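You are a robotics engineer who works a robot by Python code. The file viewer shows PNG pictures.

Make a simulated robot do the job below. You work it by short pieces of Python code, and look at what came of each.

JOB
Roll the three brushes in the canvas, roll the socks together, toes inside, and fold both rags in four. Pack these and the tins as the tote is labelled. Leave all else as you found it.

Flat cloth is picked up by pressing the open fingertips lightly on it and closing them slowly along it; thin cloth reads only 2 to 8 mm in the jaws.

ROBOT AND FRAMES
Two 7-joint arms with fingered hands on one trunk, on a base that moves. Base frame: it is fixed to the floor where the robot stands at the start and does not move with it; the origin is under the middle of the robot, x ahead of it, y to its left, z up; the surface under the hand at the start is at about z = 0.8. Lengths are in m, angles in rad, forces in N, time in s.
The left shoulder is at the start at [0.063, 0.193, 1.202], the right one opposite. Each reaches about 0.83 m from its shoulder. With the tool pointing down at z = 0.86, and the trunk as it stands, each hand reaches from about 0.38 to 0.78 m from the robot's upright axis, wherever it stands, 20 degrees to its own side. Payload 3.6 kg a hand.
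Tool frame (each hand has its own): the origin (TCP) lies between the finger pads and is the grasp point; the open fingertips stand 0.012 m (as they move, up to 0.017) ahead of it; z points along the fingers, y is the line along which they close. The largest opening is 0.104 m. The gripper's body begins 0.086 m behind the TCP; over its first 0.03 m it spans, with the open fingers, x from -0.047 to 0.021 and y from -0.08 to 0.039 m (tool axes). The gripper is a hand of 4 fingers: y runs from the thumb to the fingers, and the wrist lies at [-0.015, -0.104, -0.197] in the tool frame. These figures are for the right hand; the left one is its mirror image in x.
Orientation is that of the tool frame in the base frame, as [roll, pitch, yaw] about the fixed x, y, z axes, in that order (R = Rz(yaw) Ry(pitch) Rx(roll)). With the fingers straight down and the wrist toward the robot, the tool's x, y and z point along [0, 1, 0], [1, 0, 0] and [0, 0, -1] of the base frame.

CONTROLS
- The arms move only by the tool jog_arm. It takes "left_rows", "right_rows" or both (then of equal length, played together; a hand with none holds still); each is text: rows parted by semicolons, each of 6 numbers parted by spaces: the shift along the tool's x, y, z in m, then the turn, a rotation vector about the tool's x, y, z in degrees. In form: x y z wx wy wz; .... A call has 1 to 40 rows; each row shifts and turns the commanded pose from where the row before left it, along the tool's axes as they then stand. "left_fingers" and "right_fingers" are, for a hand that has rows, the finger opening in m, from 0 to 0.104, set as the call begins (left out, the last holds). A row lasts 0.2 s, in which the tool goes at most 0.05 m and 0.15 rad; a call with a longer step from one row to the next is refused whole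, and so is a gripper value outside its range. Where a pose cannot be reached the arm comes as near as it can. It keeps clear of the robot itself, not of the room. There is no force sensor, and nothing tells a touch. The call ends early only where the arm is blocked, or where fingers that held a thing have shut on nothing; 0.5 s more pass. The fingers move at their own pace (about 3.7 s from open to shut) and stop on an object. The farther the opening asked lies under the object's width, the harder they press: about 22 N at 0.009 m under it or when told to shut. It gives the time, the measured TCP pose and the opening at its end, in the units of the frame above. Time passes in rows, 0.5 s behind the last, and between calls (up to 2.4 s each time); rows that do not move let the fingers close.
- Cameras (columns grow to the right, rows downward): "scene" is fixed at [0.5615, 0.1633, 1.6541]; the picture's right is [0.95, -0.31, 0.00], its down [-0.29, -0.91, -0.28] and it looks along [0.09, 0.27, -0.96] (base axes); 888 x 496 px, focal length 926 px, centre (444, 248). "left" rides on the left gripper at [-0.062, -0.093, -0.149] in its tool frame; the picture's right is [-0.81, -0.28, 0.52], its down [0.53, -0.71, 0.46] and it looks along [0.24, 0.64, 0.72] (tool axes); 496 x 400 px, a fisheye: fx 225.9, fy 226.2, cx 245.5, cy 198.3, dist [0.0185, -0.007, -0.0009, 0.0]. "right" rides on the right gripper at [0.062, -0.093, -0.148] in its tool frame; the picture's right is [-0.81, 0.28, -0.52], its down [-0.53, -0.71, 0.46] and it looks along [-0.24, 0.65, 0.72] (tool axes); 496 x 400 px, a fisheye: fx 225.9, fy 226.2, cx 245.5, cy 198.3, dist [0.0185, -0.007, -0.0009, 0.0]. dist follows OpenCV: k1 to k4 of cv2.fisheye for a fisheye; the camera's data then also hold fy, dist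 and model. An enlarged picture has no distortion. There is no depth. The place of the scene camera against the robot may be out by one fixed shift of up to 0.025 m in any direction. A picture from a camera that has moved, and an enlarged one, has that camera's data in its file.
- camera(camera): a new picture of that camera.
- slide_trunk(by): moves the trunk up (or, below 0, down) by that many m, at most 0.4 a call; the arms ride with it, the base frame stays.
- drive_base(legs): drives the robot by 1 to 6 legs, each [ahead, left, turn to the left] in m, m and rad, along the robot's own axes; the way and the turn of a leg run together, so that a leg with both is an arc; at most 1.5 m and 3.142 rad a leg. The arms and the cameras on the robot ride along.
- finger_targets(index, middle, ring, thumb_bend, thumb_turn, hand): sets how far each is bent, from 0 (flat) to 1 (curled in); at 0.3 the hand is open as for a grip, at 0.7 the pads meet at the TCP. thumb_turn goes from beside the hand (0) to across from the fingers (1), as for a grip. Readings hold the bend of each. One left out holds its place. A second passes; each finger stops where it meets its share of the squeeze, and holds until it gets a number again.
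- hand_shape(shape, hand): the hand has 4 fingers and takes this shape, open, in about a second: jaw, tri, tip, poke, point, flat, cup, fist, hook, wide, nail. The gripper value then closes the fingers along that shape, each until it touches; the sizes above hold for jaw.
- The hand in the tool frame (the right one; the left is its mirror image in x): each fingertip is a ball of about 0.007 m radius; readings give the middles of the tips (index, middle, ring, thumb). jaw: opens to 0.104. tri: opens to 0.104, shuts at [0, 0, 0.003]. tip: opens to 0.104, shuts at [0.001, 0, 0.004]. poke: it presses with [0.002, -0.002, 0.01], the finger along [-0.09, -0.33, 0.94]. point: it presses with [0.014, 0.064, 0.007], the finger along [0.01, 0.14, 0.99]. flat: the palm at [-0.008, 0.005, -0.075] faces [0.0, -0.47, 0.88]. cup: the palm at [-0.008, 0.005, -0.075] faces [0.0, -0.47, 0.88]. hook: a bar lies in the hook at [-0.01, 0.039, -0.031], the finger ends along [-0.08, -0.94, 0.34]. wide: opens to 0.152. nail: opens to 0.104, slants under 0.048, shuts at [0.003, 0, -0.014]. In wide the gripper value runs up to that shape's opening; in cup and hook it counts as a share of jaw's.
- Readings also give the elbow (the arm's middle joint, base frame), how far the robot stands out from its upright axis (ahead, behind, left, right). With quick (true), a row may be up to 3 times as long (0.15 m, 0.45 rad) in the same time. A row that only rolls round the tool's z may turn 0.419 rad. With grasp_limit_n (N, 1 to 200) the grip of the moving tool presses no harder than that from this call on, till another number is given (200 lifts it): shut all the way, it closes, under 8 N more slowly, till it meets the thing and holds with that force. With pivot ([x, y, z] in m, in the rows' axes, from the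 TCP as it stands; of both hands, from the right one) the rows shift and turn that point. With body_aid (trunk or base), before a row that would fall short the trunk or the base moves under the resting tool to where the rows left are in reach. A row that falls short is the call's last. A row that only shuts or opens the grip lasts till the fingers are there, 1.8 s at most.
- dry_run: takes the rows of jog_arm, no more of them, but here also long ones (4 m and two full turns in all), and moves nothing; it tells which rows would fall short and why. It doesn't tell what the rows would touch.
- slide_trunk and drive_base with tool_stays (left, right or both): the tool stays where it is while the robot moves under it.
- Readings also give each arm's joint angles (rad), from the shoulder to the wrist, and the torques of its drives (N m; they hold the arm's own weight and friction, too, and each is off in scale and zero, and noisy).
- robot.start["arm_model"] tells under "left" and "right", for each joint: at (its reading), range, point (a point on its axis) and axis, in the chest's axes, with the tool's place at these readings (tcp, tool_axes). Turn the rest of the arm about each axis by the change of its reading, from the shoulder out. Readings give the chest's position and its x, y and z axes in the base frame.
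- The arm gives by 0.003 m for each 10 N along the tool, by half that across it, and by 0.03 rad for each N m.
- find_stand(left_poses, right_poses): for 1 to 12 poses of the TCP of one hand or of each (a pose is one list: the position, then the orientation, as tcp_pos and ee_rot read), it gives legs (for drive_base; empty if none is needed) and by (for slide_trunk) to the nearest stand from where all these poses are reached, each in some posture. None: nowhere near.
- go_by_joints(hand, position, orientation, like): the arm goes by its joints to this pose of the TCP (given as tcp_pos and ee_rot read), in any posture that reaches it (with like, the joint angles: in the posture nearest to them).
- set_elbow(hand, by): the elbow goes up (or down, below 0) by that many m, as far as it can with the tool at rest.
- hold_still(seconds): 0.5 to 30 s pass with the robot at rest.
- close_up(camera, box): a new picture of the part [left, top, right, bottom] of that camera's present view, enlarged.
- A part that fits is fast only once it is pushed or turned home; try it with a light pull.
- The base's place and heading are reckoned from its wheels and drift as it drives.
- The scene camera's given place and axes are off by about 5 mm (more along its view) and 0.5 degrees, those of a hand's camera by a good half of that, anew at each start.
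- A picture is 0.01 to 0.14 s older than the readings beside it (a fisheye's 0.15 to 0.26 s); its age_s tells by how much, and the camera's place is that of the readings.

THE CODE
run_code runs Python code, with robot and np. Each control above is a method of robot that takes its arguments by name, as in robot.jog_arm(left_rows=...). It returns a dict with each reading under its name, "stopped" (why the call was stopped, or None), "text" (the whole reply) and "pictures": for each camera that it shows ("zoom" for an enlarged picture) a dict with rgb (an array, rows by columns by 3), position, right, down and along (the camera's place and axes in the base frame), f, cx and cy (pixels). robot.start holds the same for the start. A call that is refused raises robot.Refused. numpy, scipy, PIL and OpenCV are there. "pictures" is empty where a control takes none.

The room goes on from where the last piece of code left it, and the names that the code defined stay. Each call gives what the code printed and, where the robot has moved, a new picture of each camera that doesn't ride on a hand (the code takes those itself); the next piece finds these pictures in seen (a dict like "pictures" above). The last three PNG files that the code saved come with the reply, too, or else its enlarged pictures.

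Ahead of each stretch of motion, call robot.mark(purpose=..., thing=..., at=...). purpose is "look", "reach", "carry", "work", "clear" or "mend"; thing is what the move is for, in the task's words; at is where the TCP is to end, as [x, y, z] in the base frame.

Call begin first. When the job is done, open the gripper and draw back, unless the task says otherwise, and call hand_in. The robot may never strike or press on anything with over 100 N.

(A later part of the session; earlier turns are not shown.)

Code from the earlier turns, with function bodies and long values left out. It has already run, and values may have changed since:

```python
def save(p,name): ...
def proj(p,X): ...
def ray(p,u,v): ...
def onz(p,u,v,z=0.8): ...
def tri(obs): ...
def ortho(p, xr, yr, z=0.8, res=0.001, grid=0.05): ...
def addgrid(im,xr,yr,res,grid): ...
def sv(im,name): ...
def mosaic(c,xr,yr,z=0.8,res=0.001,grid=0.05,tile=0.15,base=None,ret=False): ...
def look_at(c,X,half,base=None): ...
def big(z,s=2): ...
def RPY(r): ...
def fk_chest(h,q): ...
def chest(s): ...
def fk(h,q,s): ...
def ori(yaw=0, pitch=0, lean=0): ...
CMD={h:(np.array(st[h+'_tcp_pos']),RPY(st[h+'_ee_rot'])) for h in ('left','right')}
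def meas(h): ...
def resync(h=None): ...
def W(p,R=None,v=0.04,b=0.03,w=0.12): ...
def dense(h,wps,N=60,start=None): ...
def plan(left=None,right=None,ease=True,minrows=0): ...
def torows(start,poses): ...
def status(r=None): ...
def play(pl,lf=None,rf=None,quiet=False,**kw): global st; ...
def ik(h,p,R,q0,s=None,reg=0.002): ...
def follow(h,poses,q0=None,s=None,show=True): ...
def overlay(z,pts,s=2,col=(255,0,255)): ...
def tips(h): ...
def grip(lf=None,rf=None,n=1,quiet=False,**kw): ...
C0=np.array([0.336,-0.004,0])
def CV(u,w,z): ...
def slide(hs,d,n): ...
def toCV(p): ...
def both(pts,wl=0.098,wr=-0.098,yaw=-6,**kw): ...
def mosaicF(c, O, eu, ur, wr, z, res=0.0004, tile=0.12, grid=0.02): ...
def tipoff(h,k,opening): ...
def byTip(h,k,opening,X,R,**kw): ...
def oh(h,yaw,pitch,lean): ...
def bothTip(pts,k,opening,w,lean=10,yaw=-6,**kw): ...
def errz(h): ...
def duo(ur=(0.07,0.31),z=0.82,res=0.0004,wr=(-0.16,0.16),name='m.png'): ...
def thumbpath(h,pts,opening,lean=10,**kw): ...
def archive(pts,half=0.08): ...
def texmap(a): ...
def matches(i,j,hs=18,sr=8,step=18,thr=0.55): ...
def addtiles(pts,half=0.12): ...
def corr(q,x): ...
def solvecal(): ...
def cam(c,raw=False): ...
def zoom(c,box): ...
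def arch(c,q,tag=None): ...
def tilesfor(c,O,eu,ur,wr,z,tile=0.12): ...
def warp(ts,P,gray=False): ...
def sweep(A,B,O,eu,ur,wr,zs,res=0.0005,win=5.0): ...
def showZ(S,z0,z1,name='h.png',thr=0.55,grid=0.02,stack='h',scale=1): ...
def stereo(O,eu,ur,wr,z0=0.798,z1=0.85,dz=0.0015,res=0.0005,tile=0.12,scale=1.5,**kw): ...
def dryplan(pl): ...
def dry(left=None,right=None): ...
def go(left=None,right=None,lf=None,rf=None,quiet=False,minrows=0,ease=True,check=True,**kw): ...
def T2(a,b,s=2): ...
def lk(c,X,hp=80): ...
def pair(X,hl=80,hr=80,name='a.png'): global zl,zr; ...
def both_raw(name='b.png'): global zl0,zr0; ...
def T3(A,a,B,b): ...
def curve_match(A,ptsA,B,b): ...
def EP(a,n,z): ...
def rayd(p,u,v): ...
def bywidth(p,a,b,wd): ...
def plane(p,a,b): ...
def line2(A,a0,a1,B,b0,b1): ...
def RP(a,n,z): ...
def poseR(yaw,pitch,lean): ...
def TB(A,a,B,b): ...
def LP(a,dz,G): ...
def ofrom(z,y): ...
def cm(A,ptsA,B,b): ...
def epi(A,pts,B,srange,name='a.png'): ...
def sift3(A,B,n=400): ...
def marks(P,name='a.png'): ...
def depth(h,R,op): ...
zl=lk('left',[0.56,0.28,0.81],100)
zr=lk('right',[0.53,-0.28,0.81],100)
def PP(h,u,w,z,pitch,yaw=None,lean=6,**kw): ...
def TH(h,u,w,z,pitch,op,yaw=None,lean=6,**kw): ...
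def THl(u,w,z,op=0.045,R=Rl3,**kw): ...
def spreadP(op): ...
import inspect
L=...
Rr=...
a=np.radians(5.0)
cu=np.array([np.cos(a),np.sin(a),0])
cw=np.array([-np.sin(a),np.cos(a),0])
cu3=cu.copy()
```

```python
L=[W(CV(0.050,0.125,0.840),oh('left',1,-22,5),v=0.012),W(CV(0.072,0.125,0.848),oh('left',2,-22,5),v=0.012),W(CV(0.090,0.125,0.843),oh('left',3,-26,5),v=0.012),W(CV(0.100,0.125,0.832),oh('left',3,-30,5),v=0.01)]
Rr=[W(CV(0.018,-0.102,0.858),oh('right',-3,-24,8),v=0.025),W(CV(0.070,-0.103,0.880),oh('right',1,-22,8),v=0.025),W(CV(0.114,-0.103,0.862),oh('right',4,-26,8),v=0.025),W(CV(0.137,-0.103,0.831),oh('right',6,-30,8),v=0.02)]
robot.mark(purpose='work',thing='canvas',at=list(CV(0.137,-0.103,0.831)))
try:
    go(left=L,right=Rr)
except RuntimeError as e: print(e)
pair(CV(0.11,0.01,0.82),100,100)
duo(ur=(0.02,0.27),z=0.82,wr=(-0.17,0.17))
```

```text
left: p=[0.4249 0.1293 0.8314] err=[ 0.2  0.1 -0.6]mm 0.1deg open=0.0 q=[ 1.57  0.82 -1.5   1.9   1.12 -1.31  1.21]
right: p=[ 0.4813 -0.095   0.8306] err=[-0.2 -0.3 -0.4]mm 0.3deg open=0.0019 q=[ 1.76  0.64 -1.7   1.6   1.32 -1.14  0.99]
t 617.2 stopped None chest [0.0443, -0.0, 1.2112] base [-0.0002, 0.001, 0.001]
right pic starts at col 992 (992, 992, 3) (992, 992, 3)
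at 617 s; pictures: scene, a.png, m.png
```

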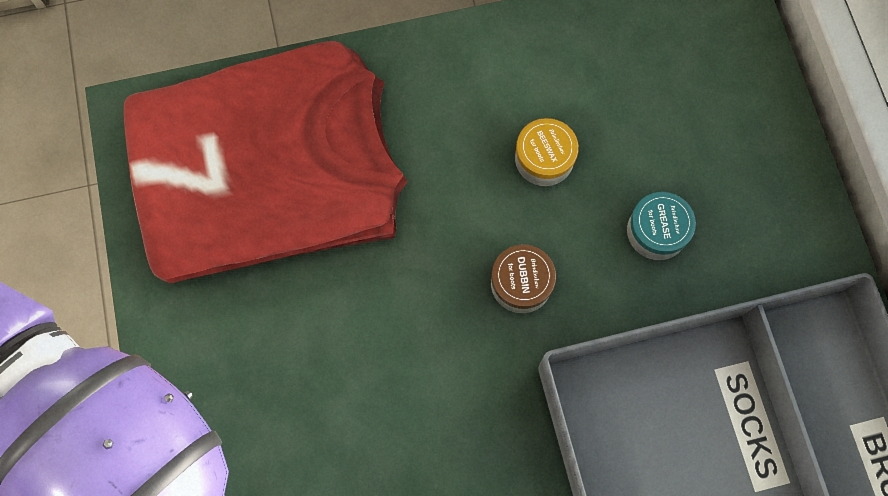

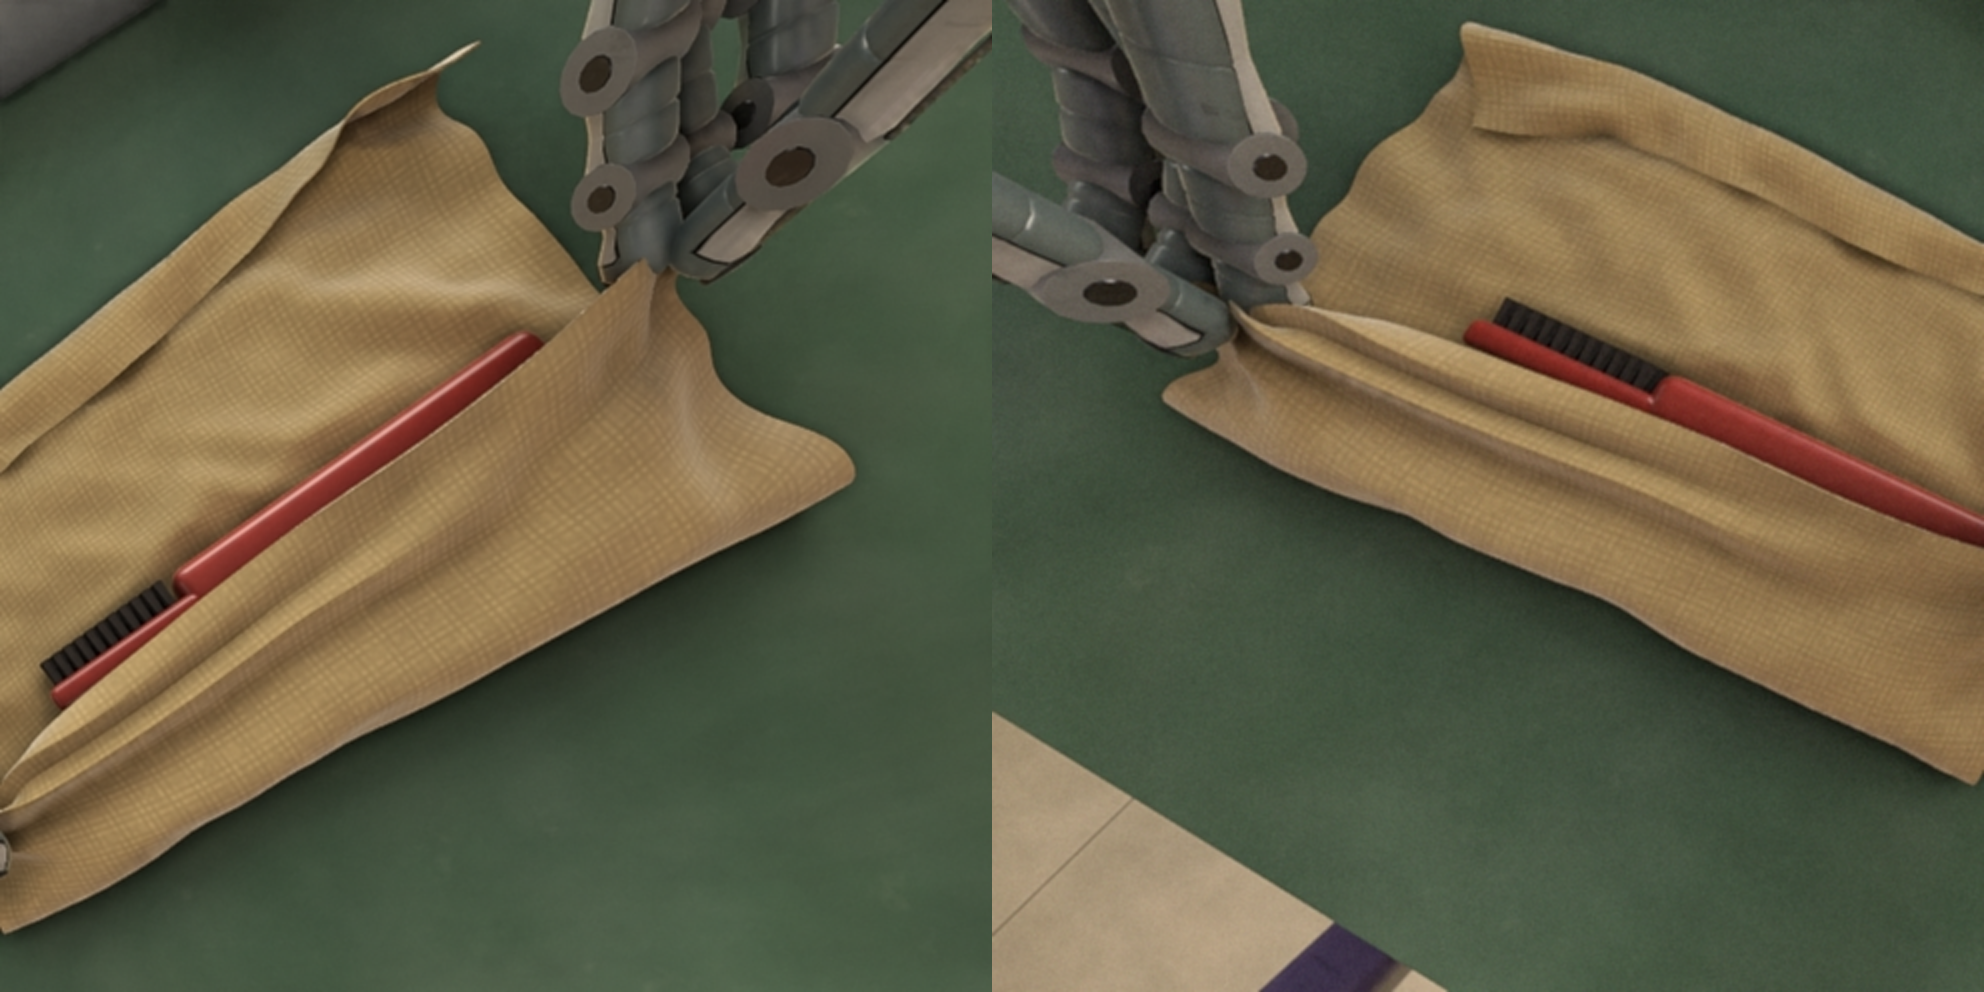

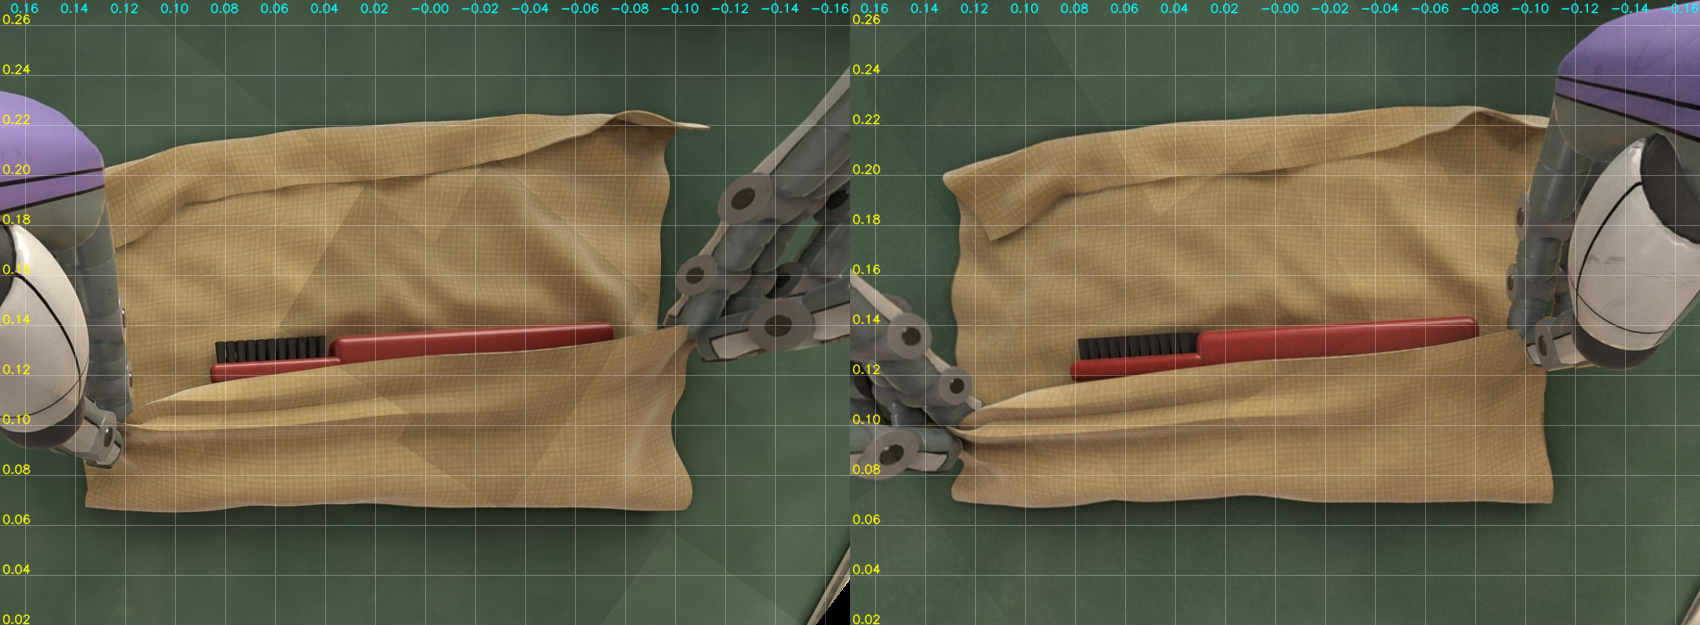

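```python
L=[W(CV(0.112,0.123,0.829),oh('left',3,-30,5),v=0.008),W(CV(0.122,0.121,0.824),oh('left',3,-30,5),v=0.008)]
Rr=[W(CV(0.146,-0.104,0.827),oh('right',6,-30,8),v=0.008),W(CV(0.151,-0.105,0.822),oh('right',6,-30,8),v=0.008)]
robot.mark(purpose='work',thing='canvas',at=list(CV(0.151,-0.105,0.822)))
try:
    go(left=L,right=Rr)
except RuntimeError as e: print(e)
pair(CV(0.12,0.01,0.82),100,100)
duo(ur=(0.02,0.27),z=0.82,wr=(-0.17,0.17))
```

```text
left: p=[0.4468 0.1275 0.8236] err=[-0.2  0.3 -0.4]mm 0.2deg open=0.0 q=[ 1.57  0.77 -1.5   1.79  1.13 -1.29  1.15]
right: p=[ 0.4953 -0.0961  0.8217] err=[-0.3 -0.7 -0.3]mm 0.2deg open=0.0019 q=[ 1.74  0.61 -1.69  1.52  1.33 -1.12  0.94]
t 618.9 stopped None chest [0.0443, -0.0, 1.2112] base [-0.0002, 0.001, 0.001]
right pic starts at col 992 (992, 992, 3) (992, 992, 3)
at 619 s; pictures: scene, a.png, m.png
```

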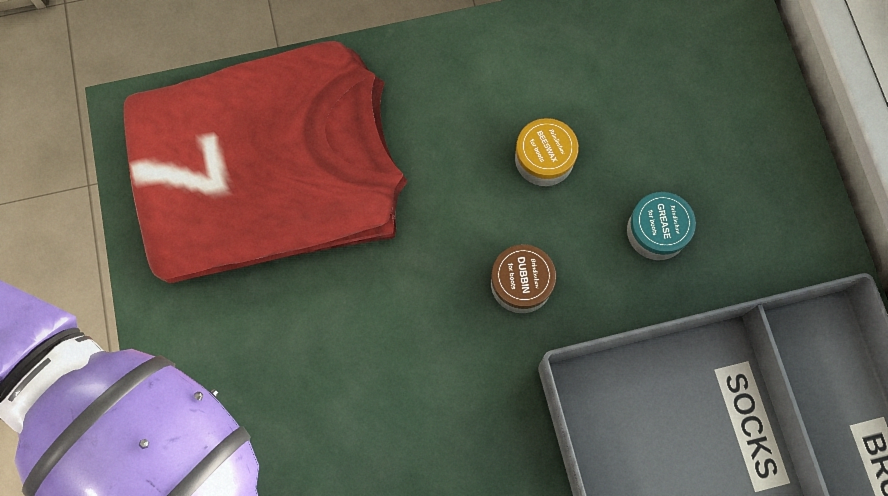

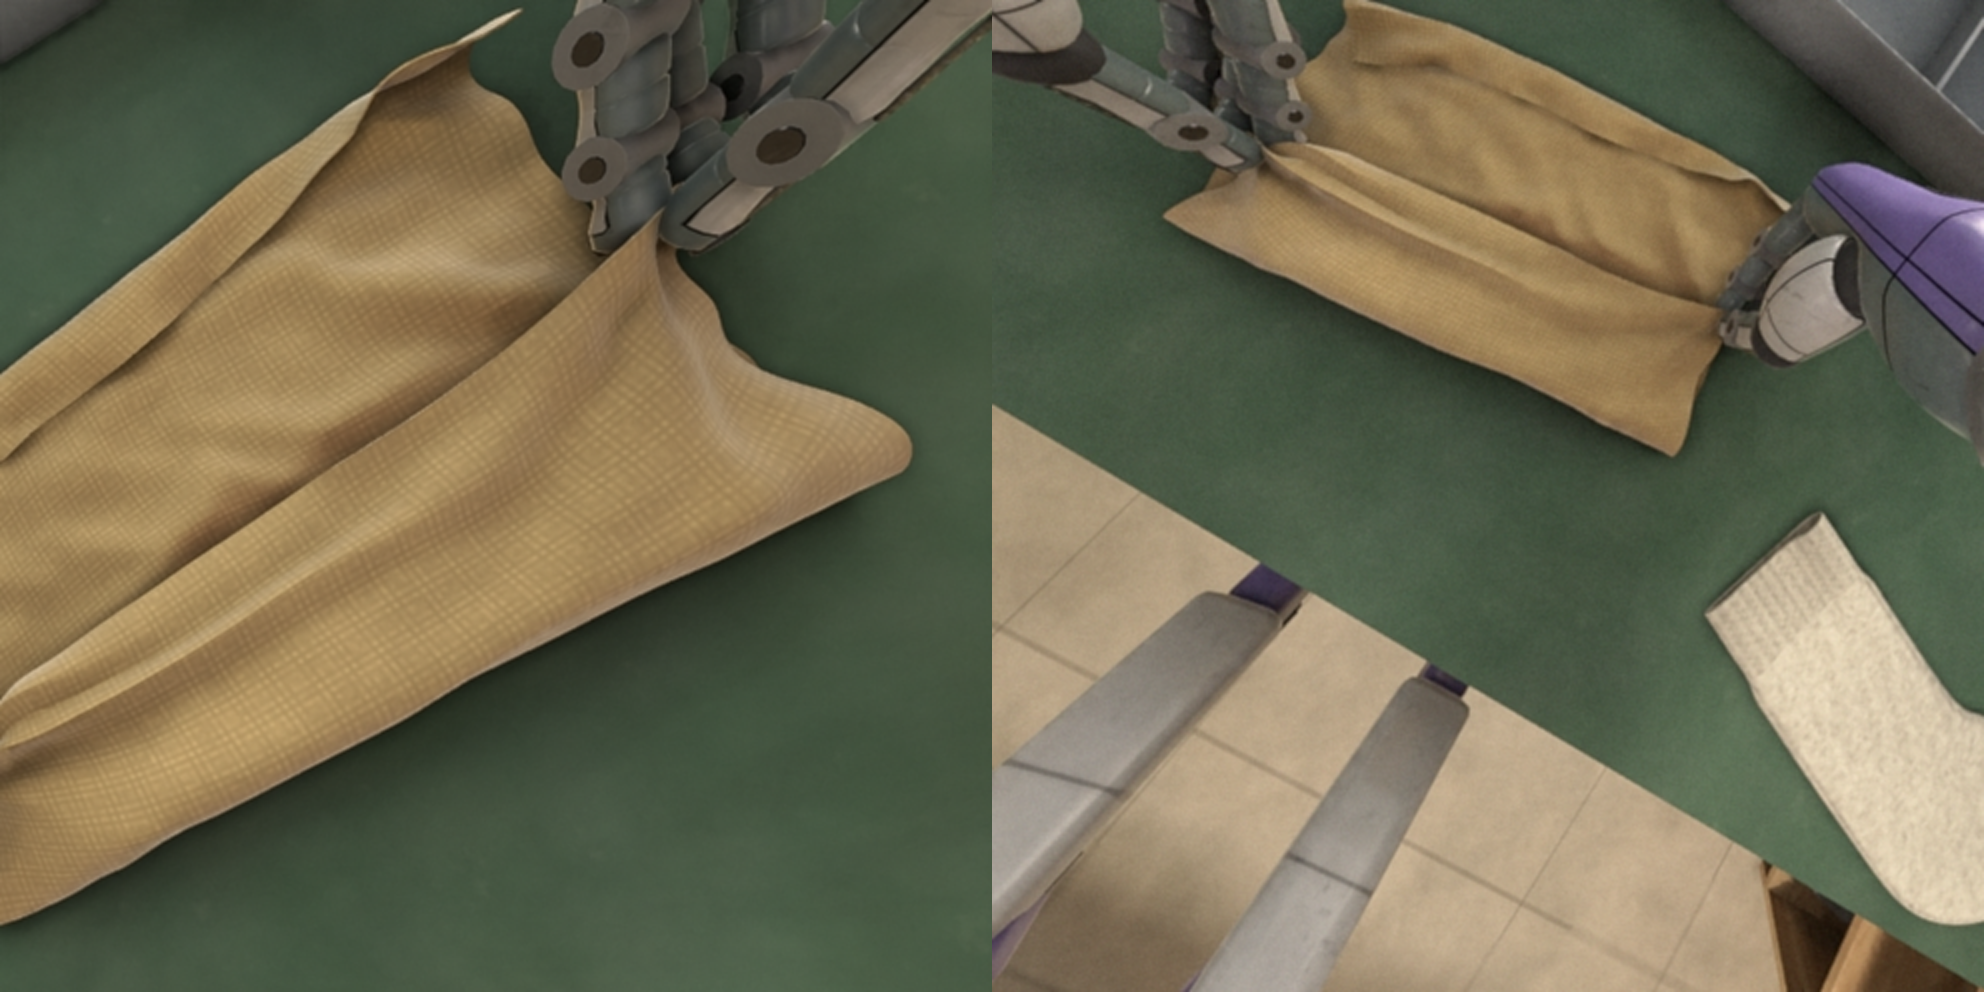

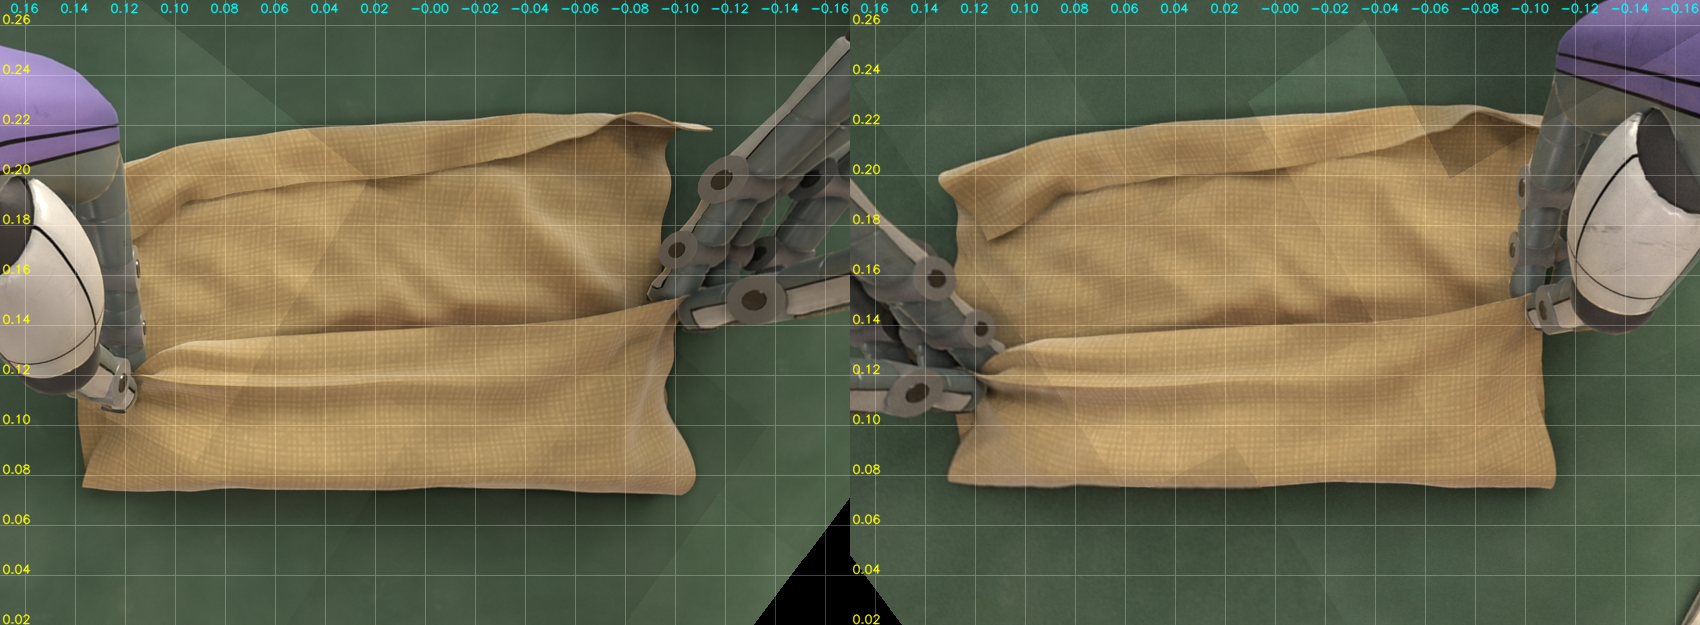

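```python
robot.mark(purpose='clear',thing='canvas',at=list(CV(0.16,-0.115,0.84)))
try:
    go(left=[W(CV(0.123,0.121,0.824),oh('left',3,-30,5),v=0.008)],right=[W(CV(0.152,-0.105,0.822),oh('right',6,-30,8),v=0.008)],lf=0.016,rf=0.016,minrows=2,quiet=True)
except RuntimeError as e: print(e)
robot.mark(purpose='reach',thing='canvas',at=list(CV(0.205,-0.115,0.858)))
L=[W(CV(0.140,0.127,0.826),oh('left',3,-28,5),v=0.012,b=0.01),W(CV(0.160,0.135,0.850),oh('left',3,-15,5),v=0.02),W(CV(0.185,0.130,0.852),oh('left',3,-5,5),v=0.02)]
Rr=[W(CV(0.158,-0.118,0.826),oh('right',6,-28,8),v=0.012,b=0.01),W(CV(0.175,-0.122,0.853),oh('right',6,-15,8),v=0.02),W(CV(0.205,-0.115,0.858),oh('right',6,-5,8),v=0.02)]
try:
    go(left=L,right=Rr)
except RuntimeError as e: print(e)
both_raw()
duo(ur=(0.04,0.29),z=0.812,wr=(-0.17,0.17))
```

```text
left: p=[0.5086 0.1413 0.8512] err=[-0.4 -0.3 -0.8]mm 0.2deg open=0.0147 q=[ 1.56  0.86 -1.5   1.94  0.68 -1.17  1.33]
right: p=[ 0.5499 -0.101   0.8584] err=[-0.3 -0.3  0.4]mm 0.2deg open=0.0166 q=[ 1.76  0.73 -1.69  1.74  0.86 -0.94  1.21]
t 622.6 stopped None chest [0.0445, -0.0, 1.2107] base [-0.0002, 0.001, 0.001]
at 623 s; pictures: scene, b.png, m.png
```

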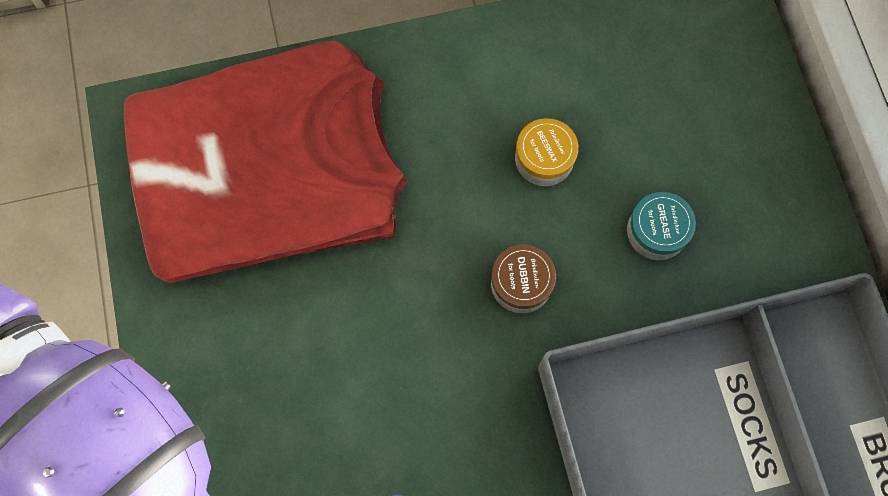

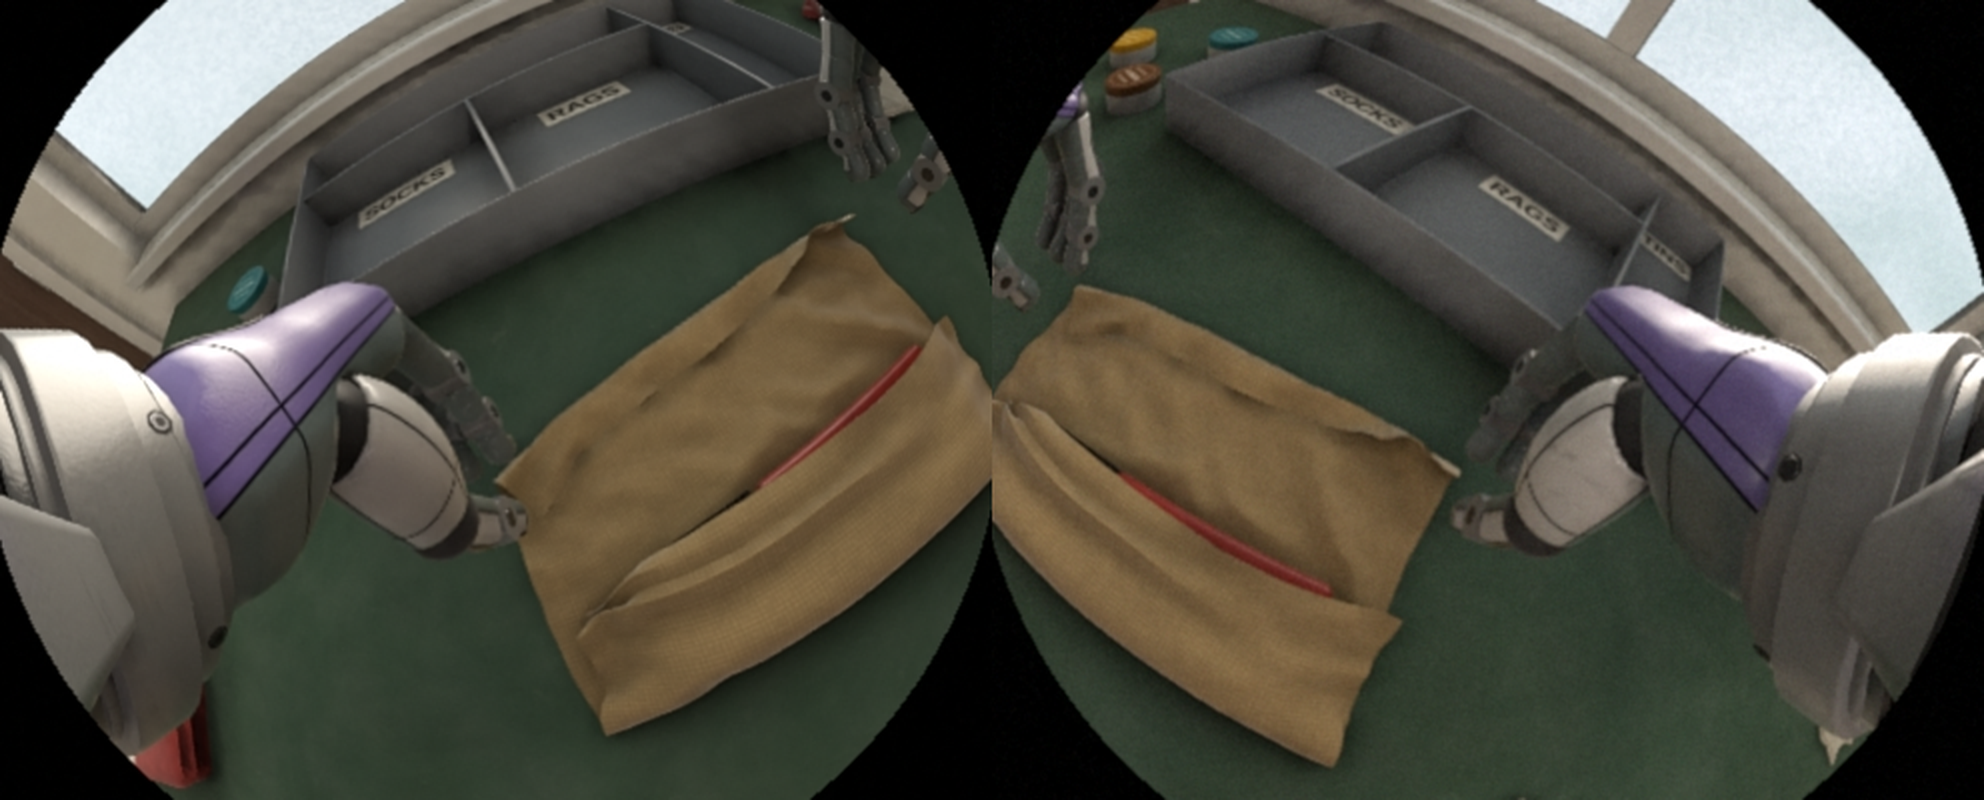

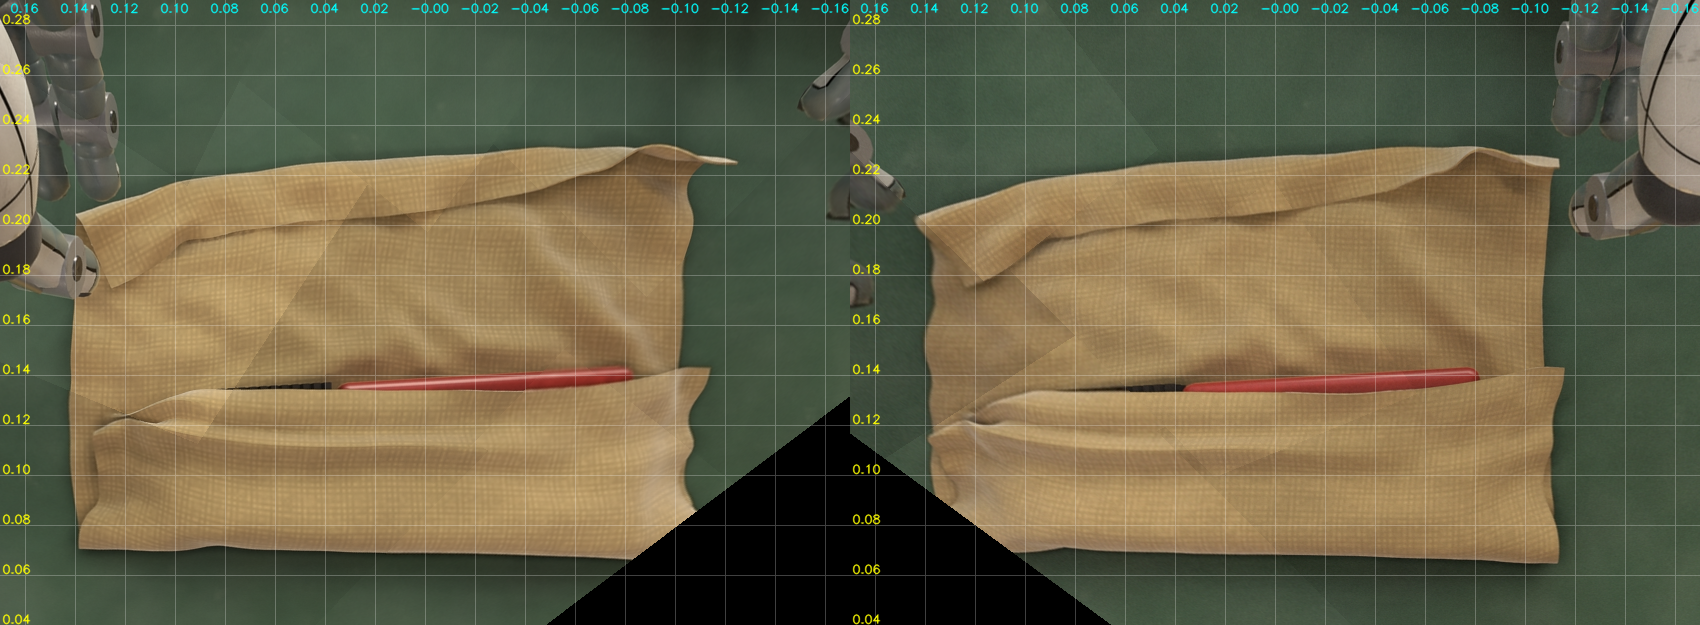

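```python
pair(CV(0.222,-0.09,0.812),45,45,'a.png'); zlA,zrA=zl,zr
pair(CV(0.195,0.115,0.808),50,50,'c.png'); zlB,zrB=zl,zr
```

```text
right pic starts at col 992 (992, 992, 3) (992, 992, 3)
right pic starts at col 992 (992, 992, 3) (992, 992, 3)
at 623 s; pictures: a.png, c.png
```

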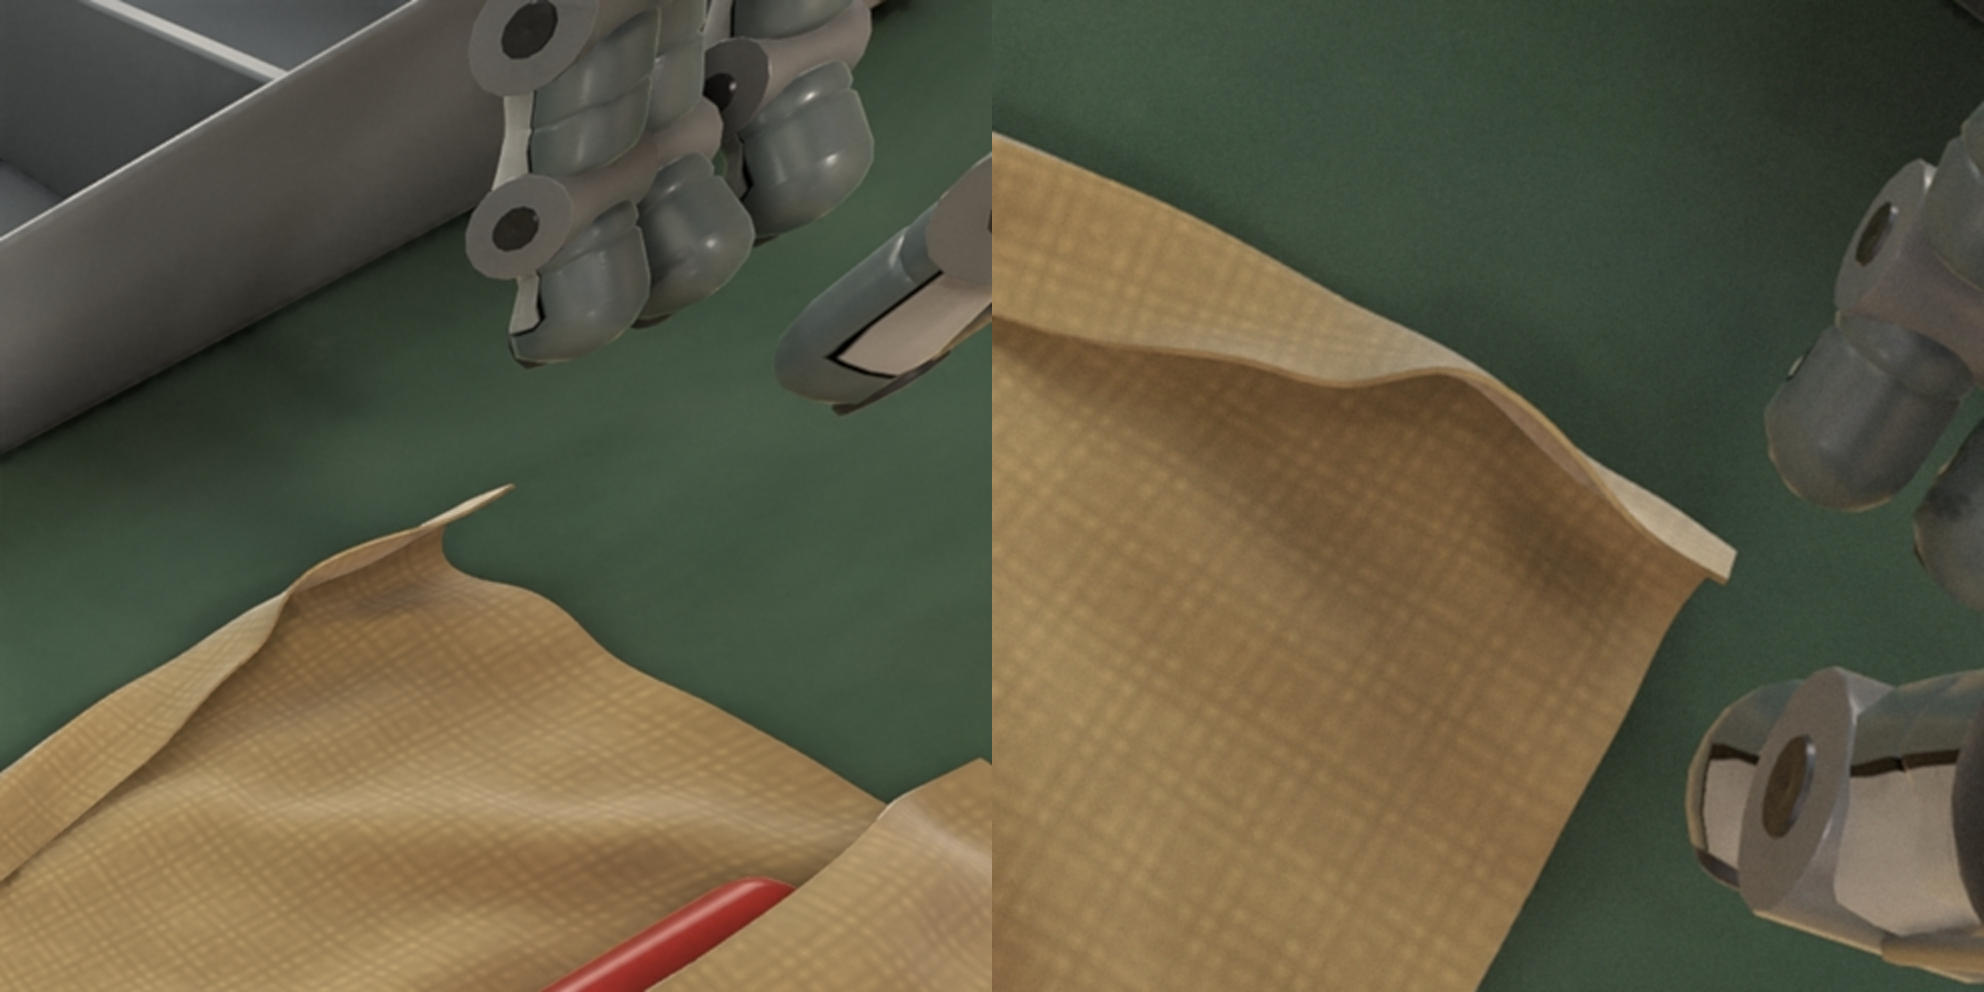

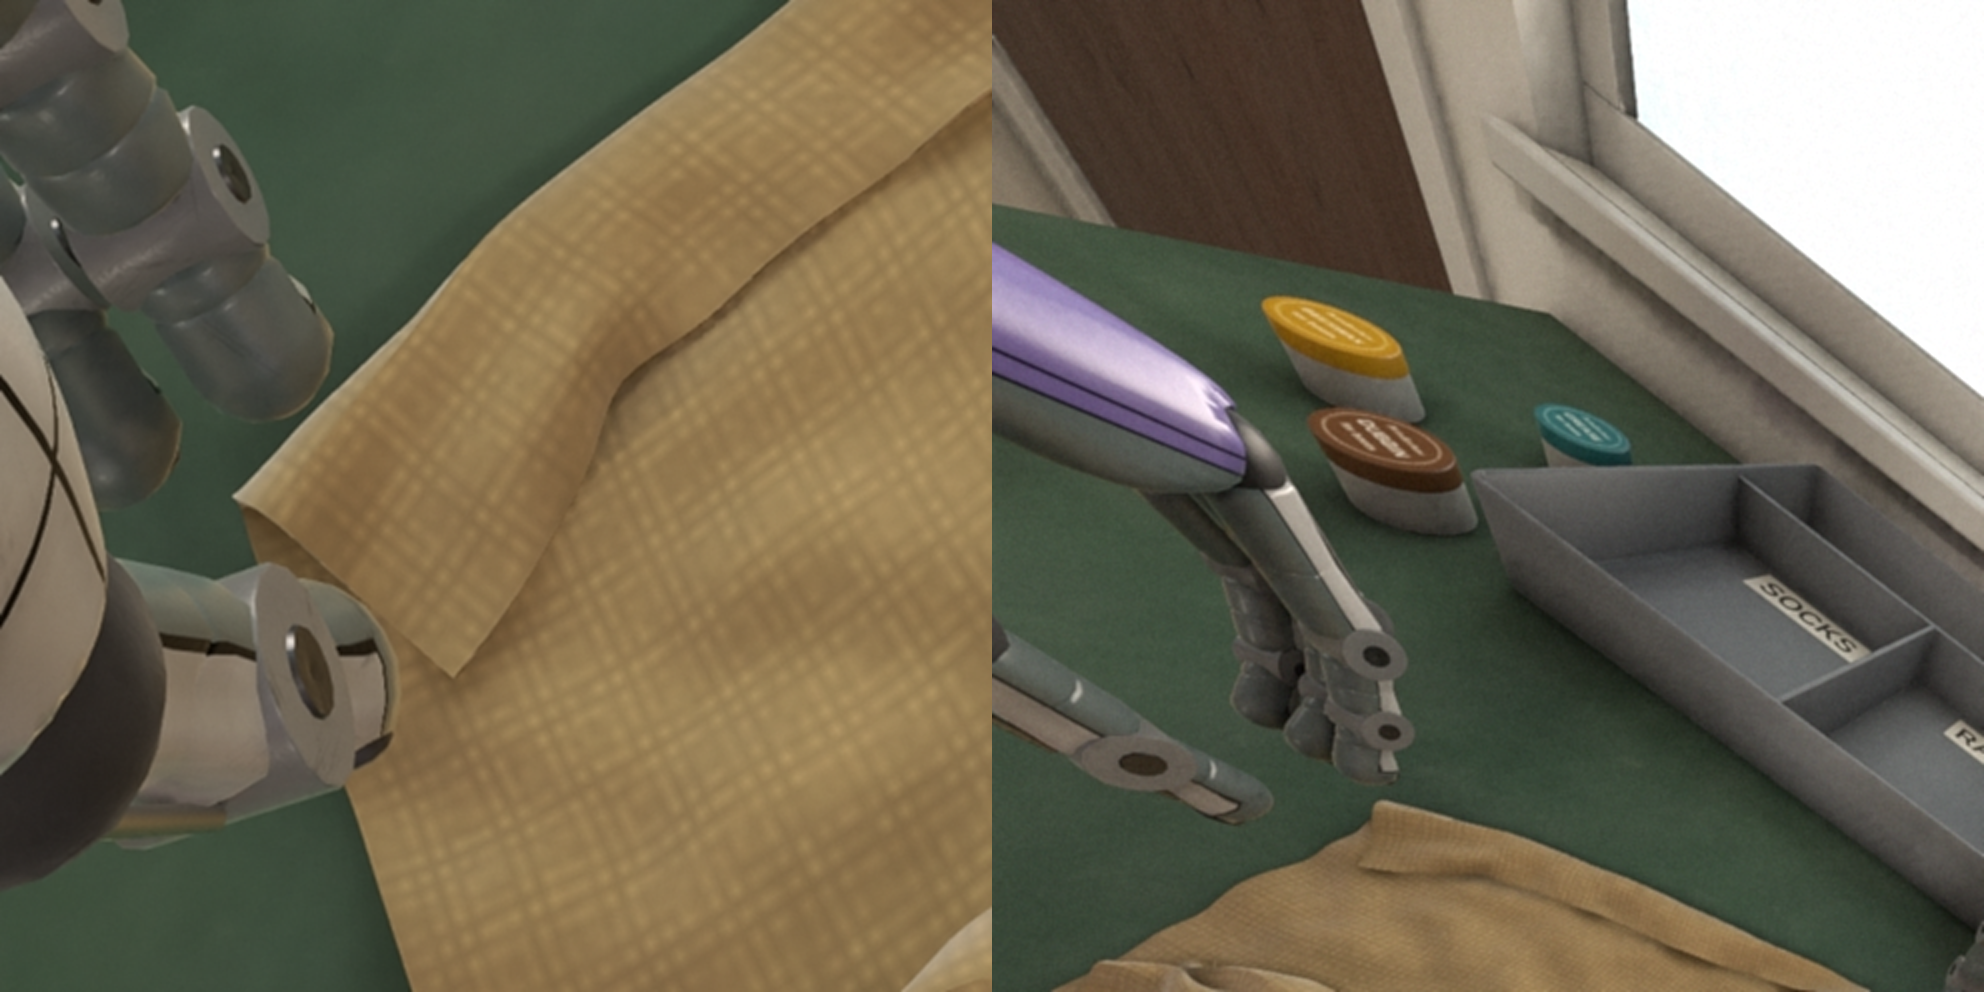

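```python
o=992
print('A tip',T3(zlA,(513,487),zrA,(1727-o,581)))
print('A mid',T3(zlA,(335,555),zrA,(1460-o,372)))
print('A fold',T3(zlA,(437,525),zrA,(1735-o,552)))
print('B fold',T3(zlB,(235,497),zrB,(1375-o,802)))
print('B tip',T3(zlB,(455,678),zrB,(1360-o,868)))
print('B kink',T3(zlB,(620,385),zrB,(1482-o,874)))
for h in ('left','right'):
    print(h,np.round(toCV(CMD[h][0]),4),[np.round(toCV(t),4) for t in tips(h)])
```

```text
A tip (array([ 0.2171, -0.1115,  0.8245]), array([0.0002, 0.0002]))
A mid (array([ 0.2203, -0.0796,  0.8308]), array([0.0002, 0.0002]))
A fold (array([ 0.2278, -0.114 ,  0.8089]), array([0.0001, 0.0001]))
B fold (array([0.1995, 0.1373, 0.8191]), array([0.0009, 0.0009]))
B tip (array([0.1758, 0.1263, 0.8075]), array([0.0002, 0.0002]))
B kink (array([0.1962, 0.0971, 0.8056]), array([0.0002, 0.0002]))
left [0.185 0.13  0.852] [array([0.1988, 0.123 , 0.8462]), array([0.1988, 0.1396, 0.8453]), array([0.2002, 0.1572, 0.8479]), array([0.1684, 0.1302, 0.85  ])]
right [ 0.205 -0.115  0.858] [array([ 0.2196, -0.1085,  0.8544]), array([ 0.2195, -0.1258,  0.8522]), array([ 0.2193, -0.1424,  0.8519]), array([ 0.1881, -0.1148,  0.8568])]
at 623 s; pictures: none, as the robot has not moved
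```

```python
RL=oh('left',-3,0,5); RR=oh('right',5,0,6)
print(depth('left',RL,0.03),depth('right',RR,0.03))
robot.mark(purpose='reach',thing='canvas',at=list(CV(0.223,-0.101,0.821)))
L=[W(CV(0.196,0.126,0.835),RL,v=0.012,b=0.01),W(CV(0.197,0.126,0.8135),RL,v=0.01)]
Rr=[W(CV(0.222,-0.103,0.845),RR,v=0.012,b=0.01),W(CV(0.223,-0.101,0.821),RR,v=0.01)]
go(left=L,right=Rr,lf=0.03,rf=0.03)
grip(0,0,n=1,grasp_limit_n=15)
pair(CV(0.21,0.0,0.812),110,110)
```

```text
{'index': 0.0035, 'middle': 0.0049, 'ring': 0.0024, 'thumb': 0.003} {'index': 0.0034, 'middle': 0.0051, 'ring': 0.0029, 'thumb': 0.003}
left: p=[0.521  0.1385 0.8135] err=[-0.3 -0.2  0. ]mm 0.3deg open=0.0262 q=[ 1.48  0.84 -1.52  1.86  0.52 -0.99  1.29]
right: p=[ 0.5673 -0.0851  0.8215] err=[0.3 0.1 0.5]mm 0.3deg open=0.0302 q=[ 1.68  0.65 -1.72  1.66  0.64 -0.89  1.34]
t 624.3 stopped None chest [0.0444, -0.0, 1.2106] base [-0.0002, 0.001, 0.001]
left: p=[0.5207 0.1389 0.8141] err=[-0.6  0.2  0.6]mm 0.3deg open=0.0 q=[ 1.48  0.84 -1.52  1.86  0.52 -1.    1.29]
right: p=[ 0.567  -0.0853  0.8214] err=[ 0.  -0.1  0.4]mm 0.3deg open=0.0 q=[ 1.68  0.64 -1.72  1.66  0.64 -0.9   1.34]
t 626.7 stopped None chest [0.0442, -0.0001, 1.2106] base [-0.0002, 0.001, 0.001]
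right pic starts at col 992 (992, 992, 3) (992, 992, 3)
at 627 s; pictures: scene, a.png
```

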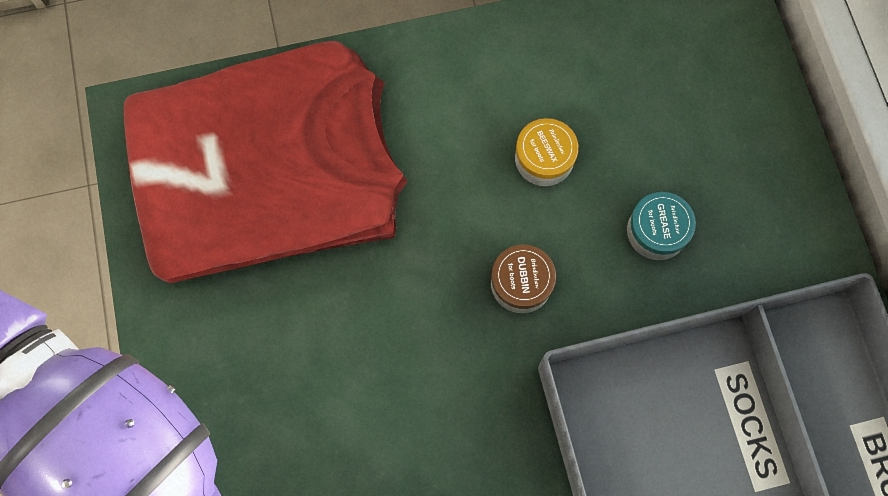

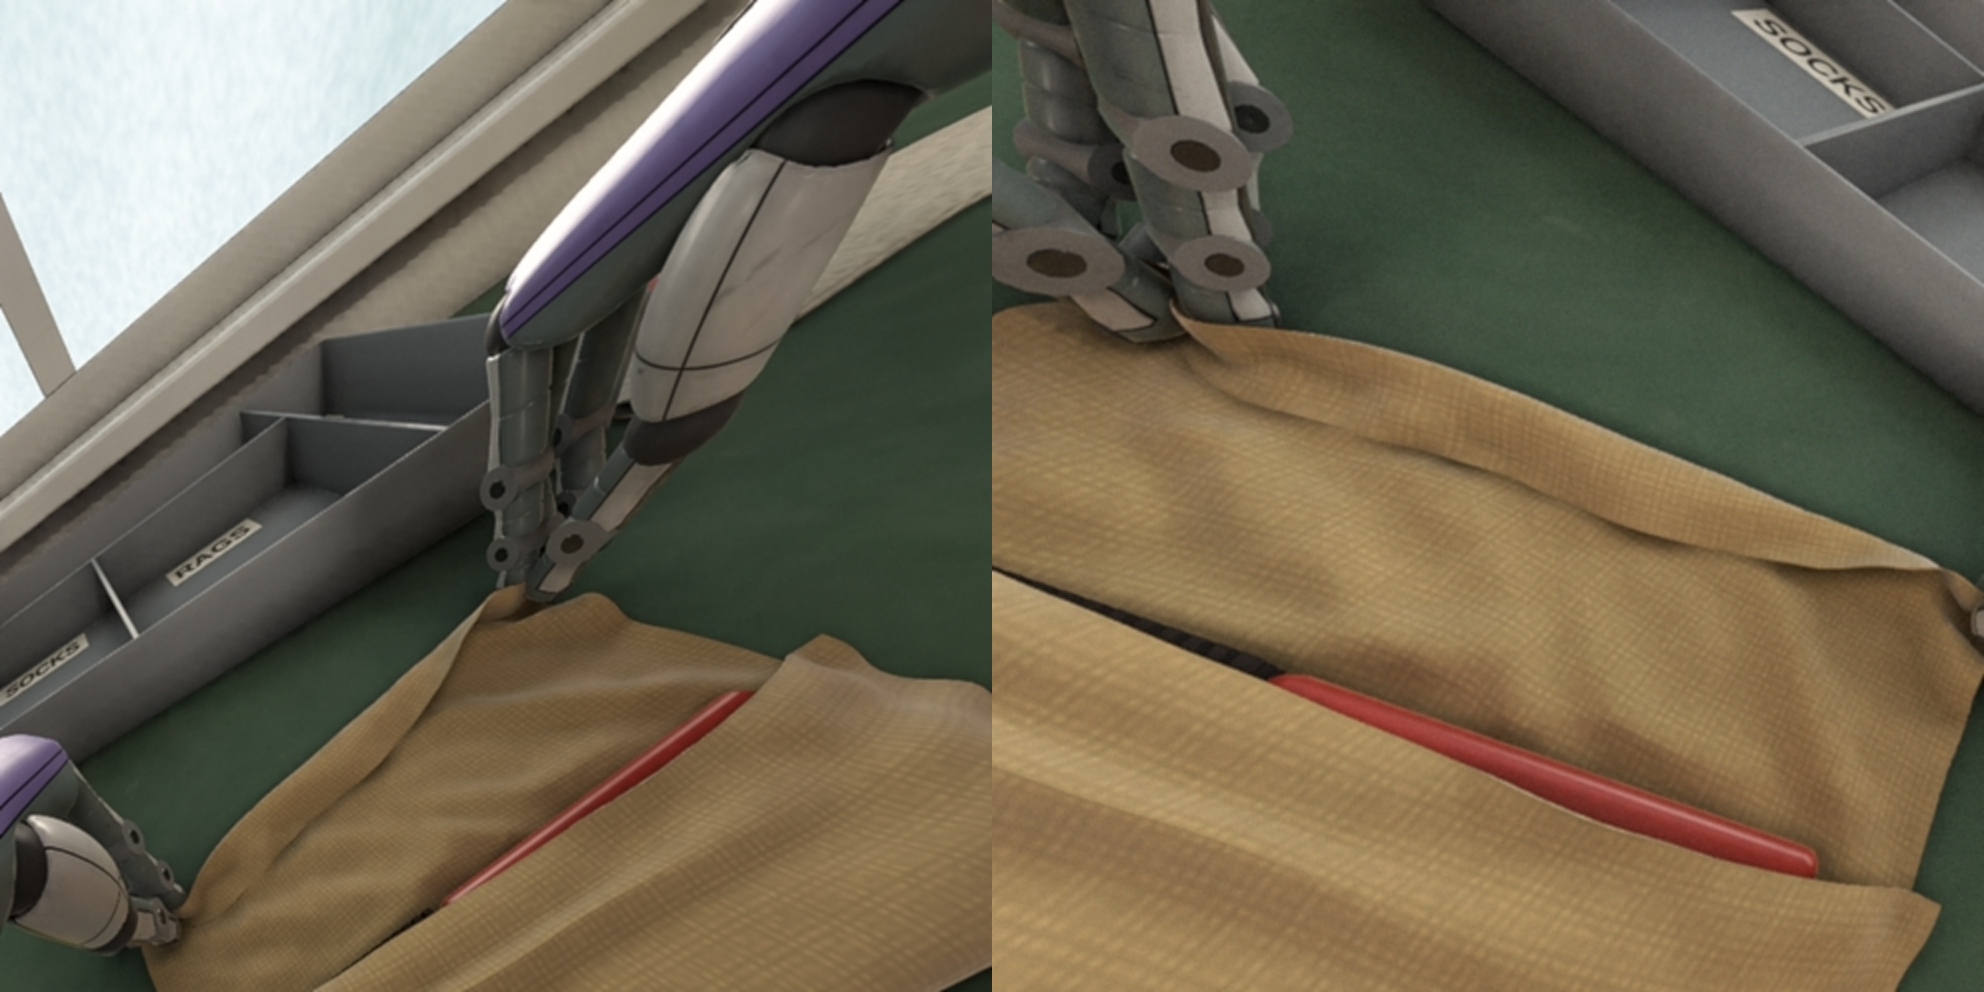

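```python
robot.mark(purpose='work',thing='canvas',at=list(CV(0.15,-0.101,0.905)))
L=[W(CV(0.192,0.126,0.838),oh('left',-2,0,5),v=0.014),W(CV(0.172,0.126,0.863),oh('left',0,0,5),v=0.016),W(CV(0.143,0.126,0.877),oh('left',2,0,5),v=0.016)]
Rr=[W(CV(0.220,-0.101,0.852),oh('right',5,0,6),v=0.02),W(CV(0.192,-0.101,0.888),oh('right',5,0,6),v=0.022),W(CV(0.150,-0.101,0.905),oh('right',5,0,6),v=0.022)]
try:
    go(left=L,right=Rr)
except RuntimeError as e: print(e)
both_raw()
pair(CV(0.13,0.01,0.84),100,100)
```

```text
left: p=[0.4668 0.1335 0.877 ] err=[-0.7 -0.5  0. ]mm 0.2deg open=0.0 q=[ 1.52  0.93 -1.49  2.19  0.54 -1.27  1.45]
right: p=[ 0.4943 -0.0921  0.9058] err=[ 0.1 -0.6  0.8]mm 0.4deg open=0.0 q=[ 1.79  0.83 -1.67  2.1   0.68 -1.15  1.43]
t 629.1 stopped None chest [0.0443, -0.0, 1.2113] base [-0.0002, 0.001, 0.001]
right pic starts at col 992 (992, 992, 3) (992, 992, 3)
at 629 s; pictures: scene, b.png, a.png
```

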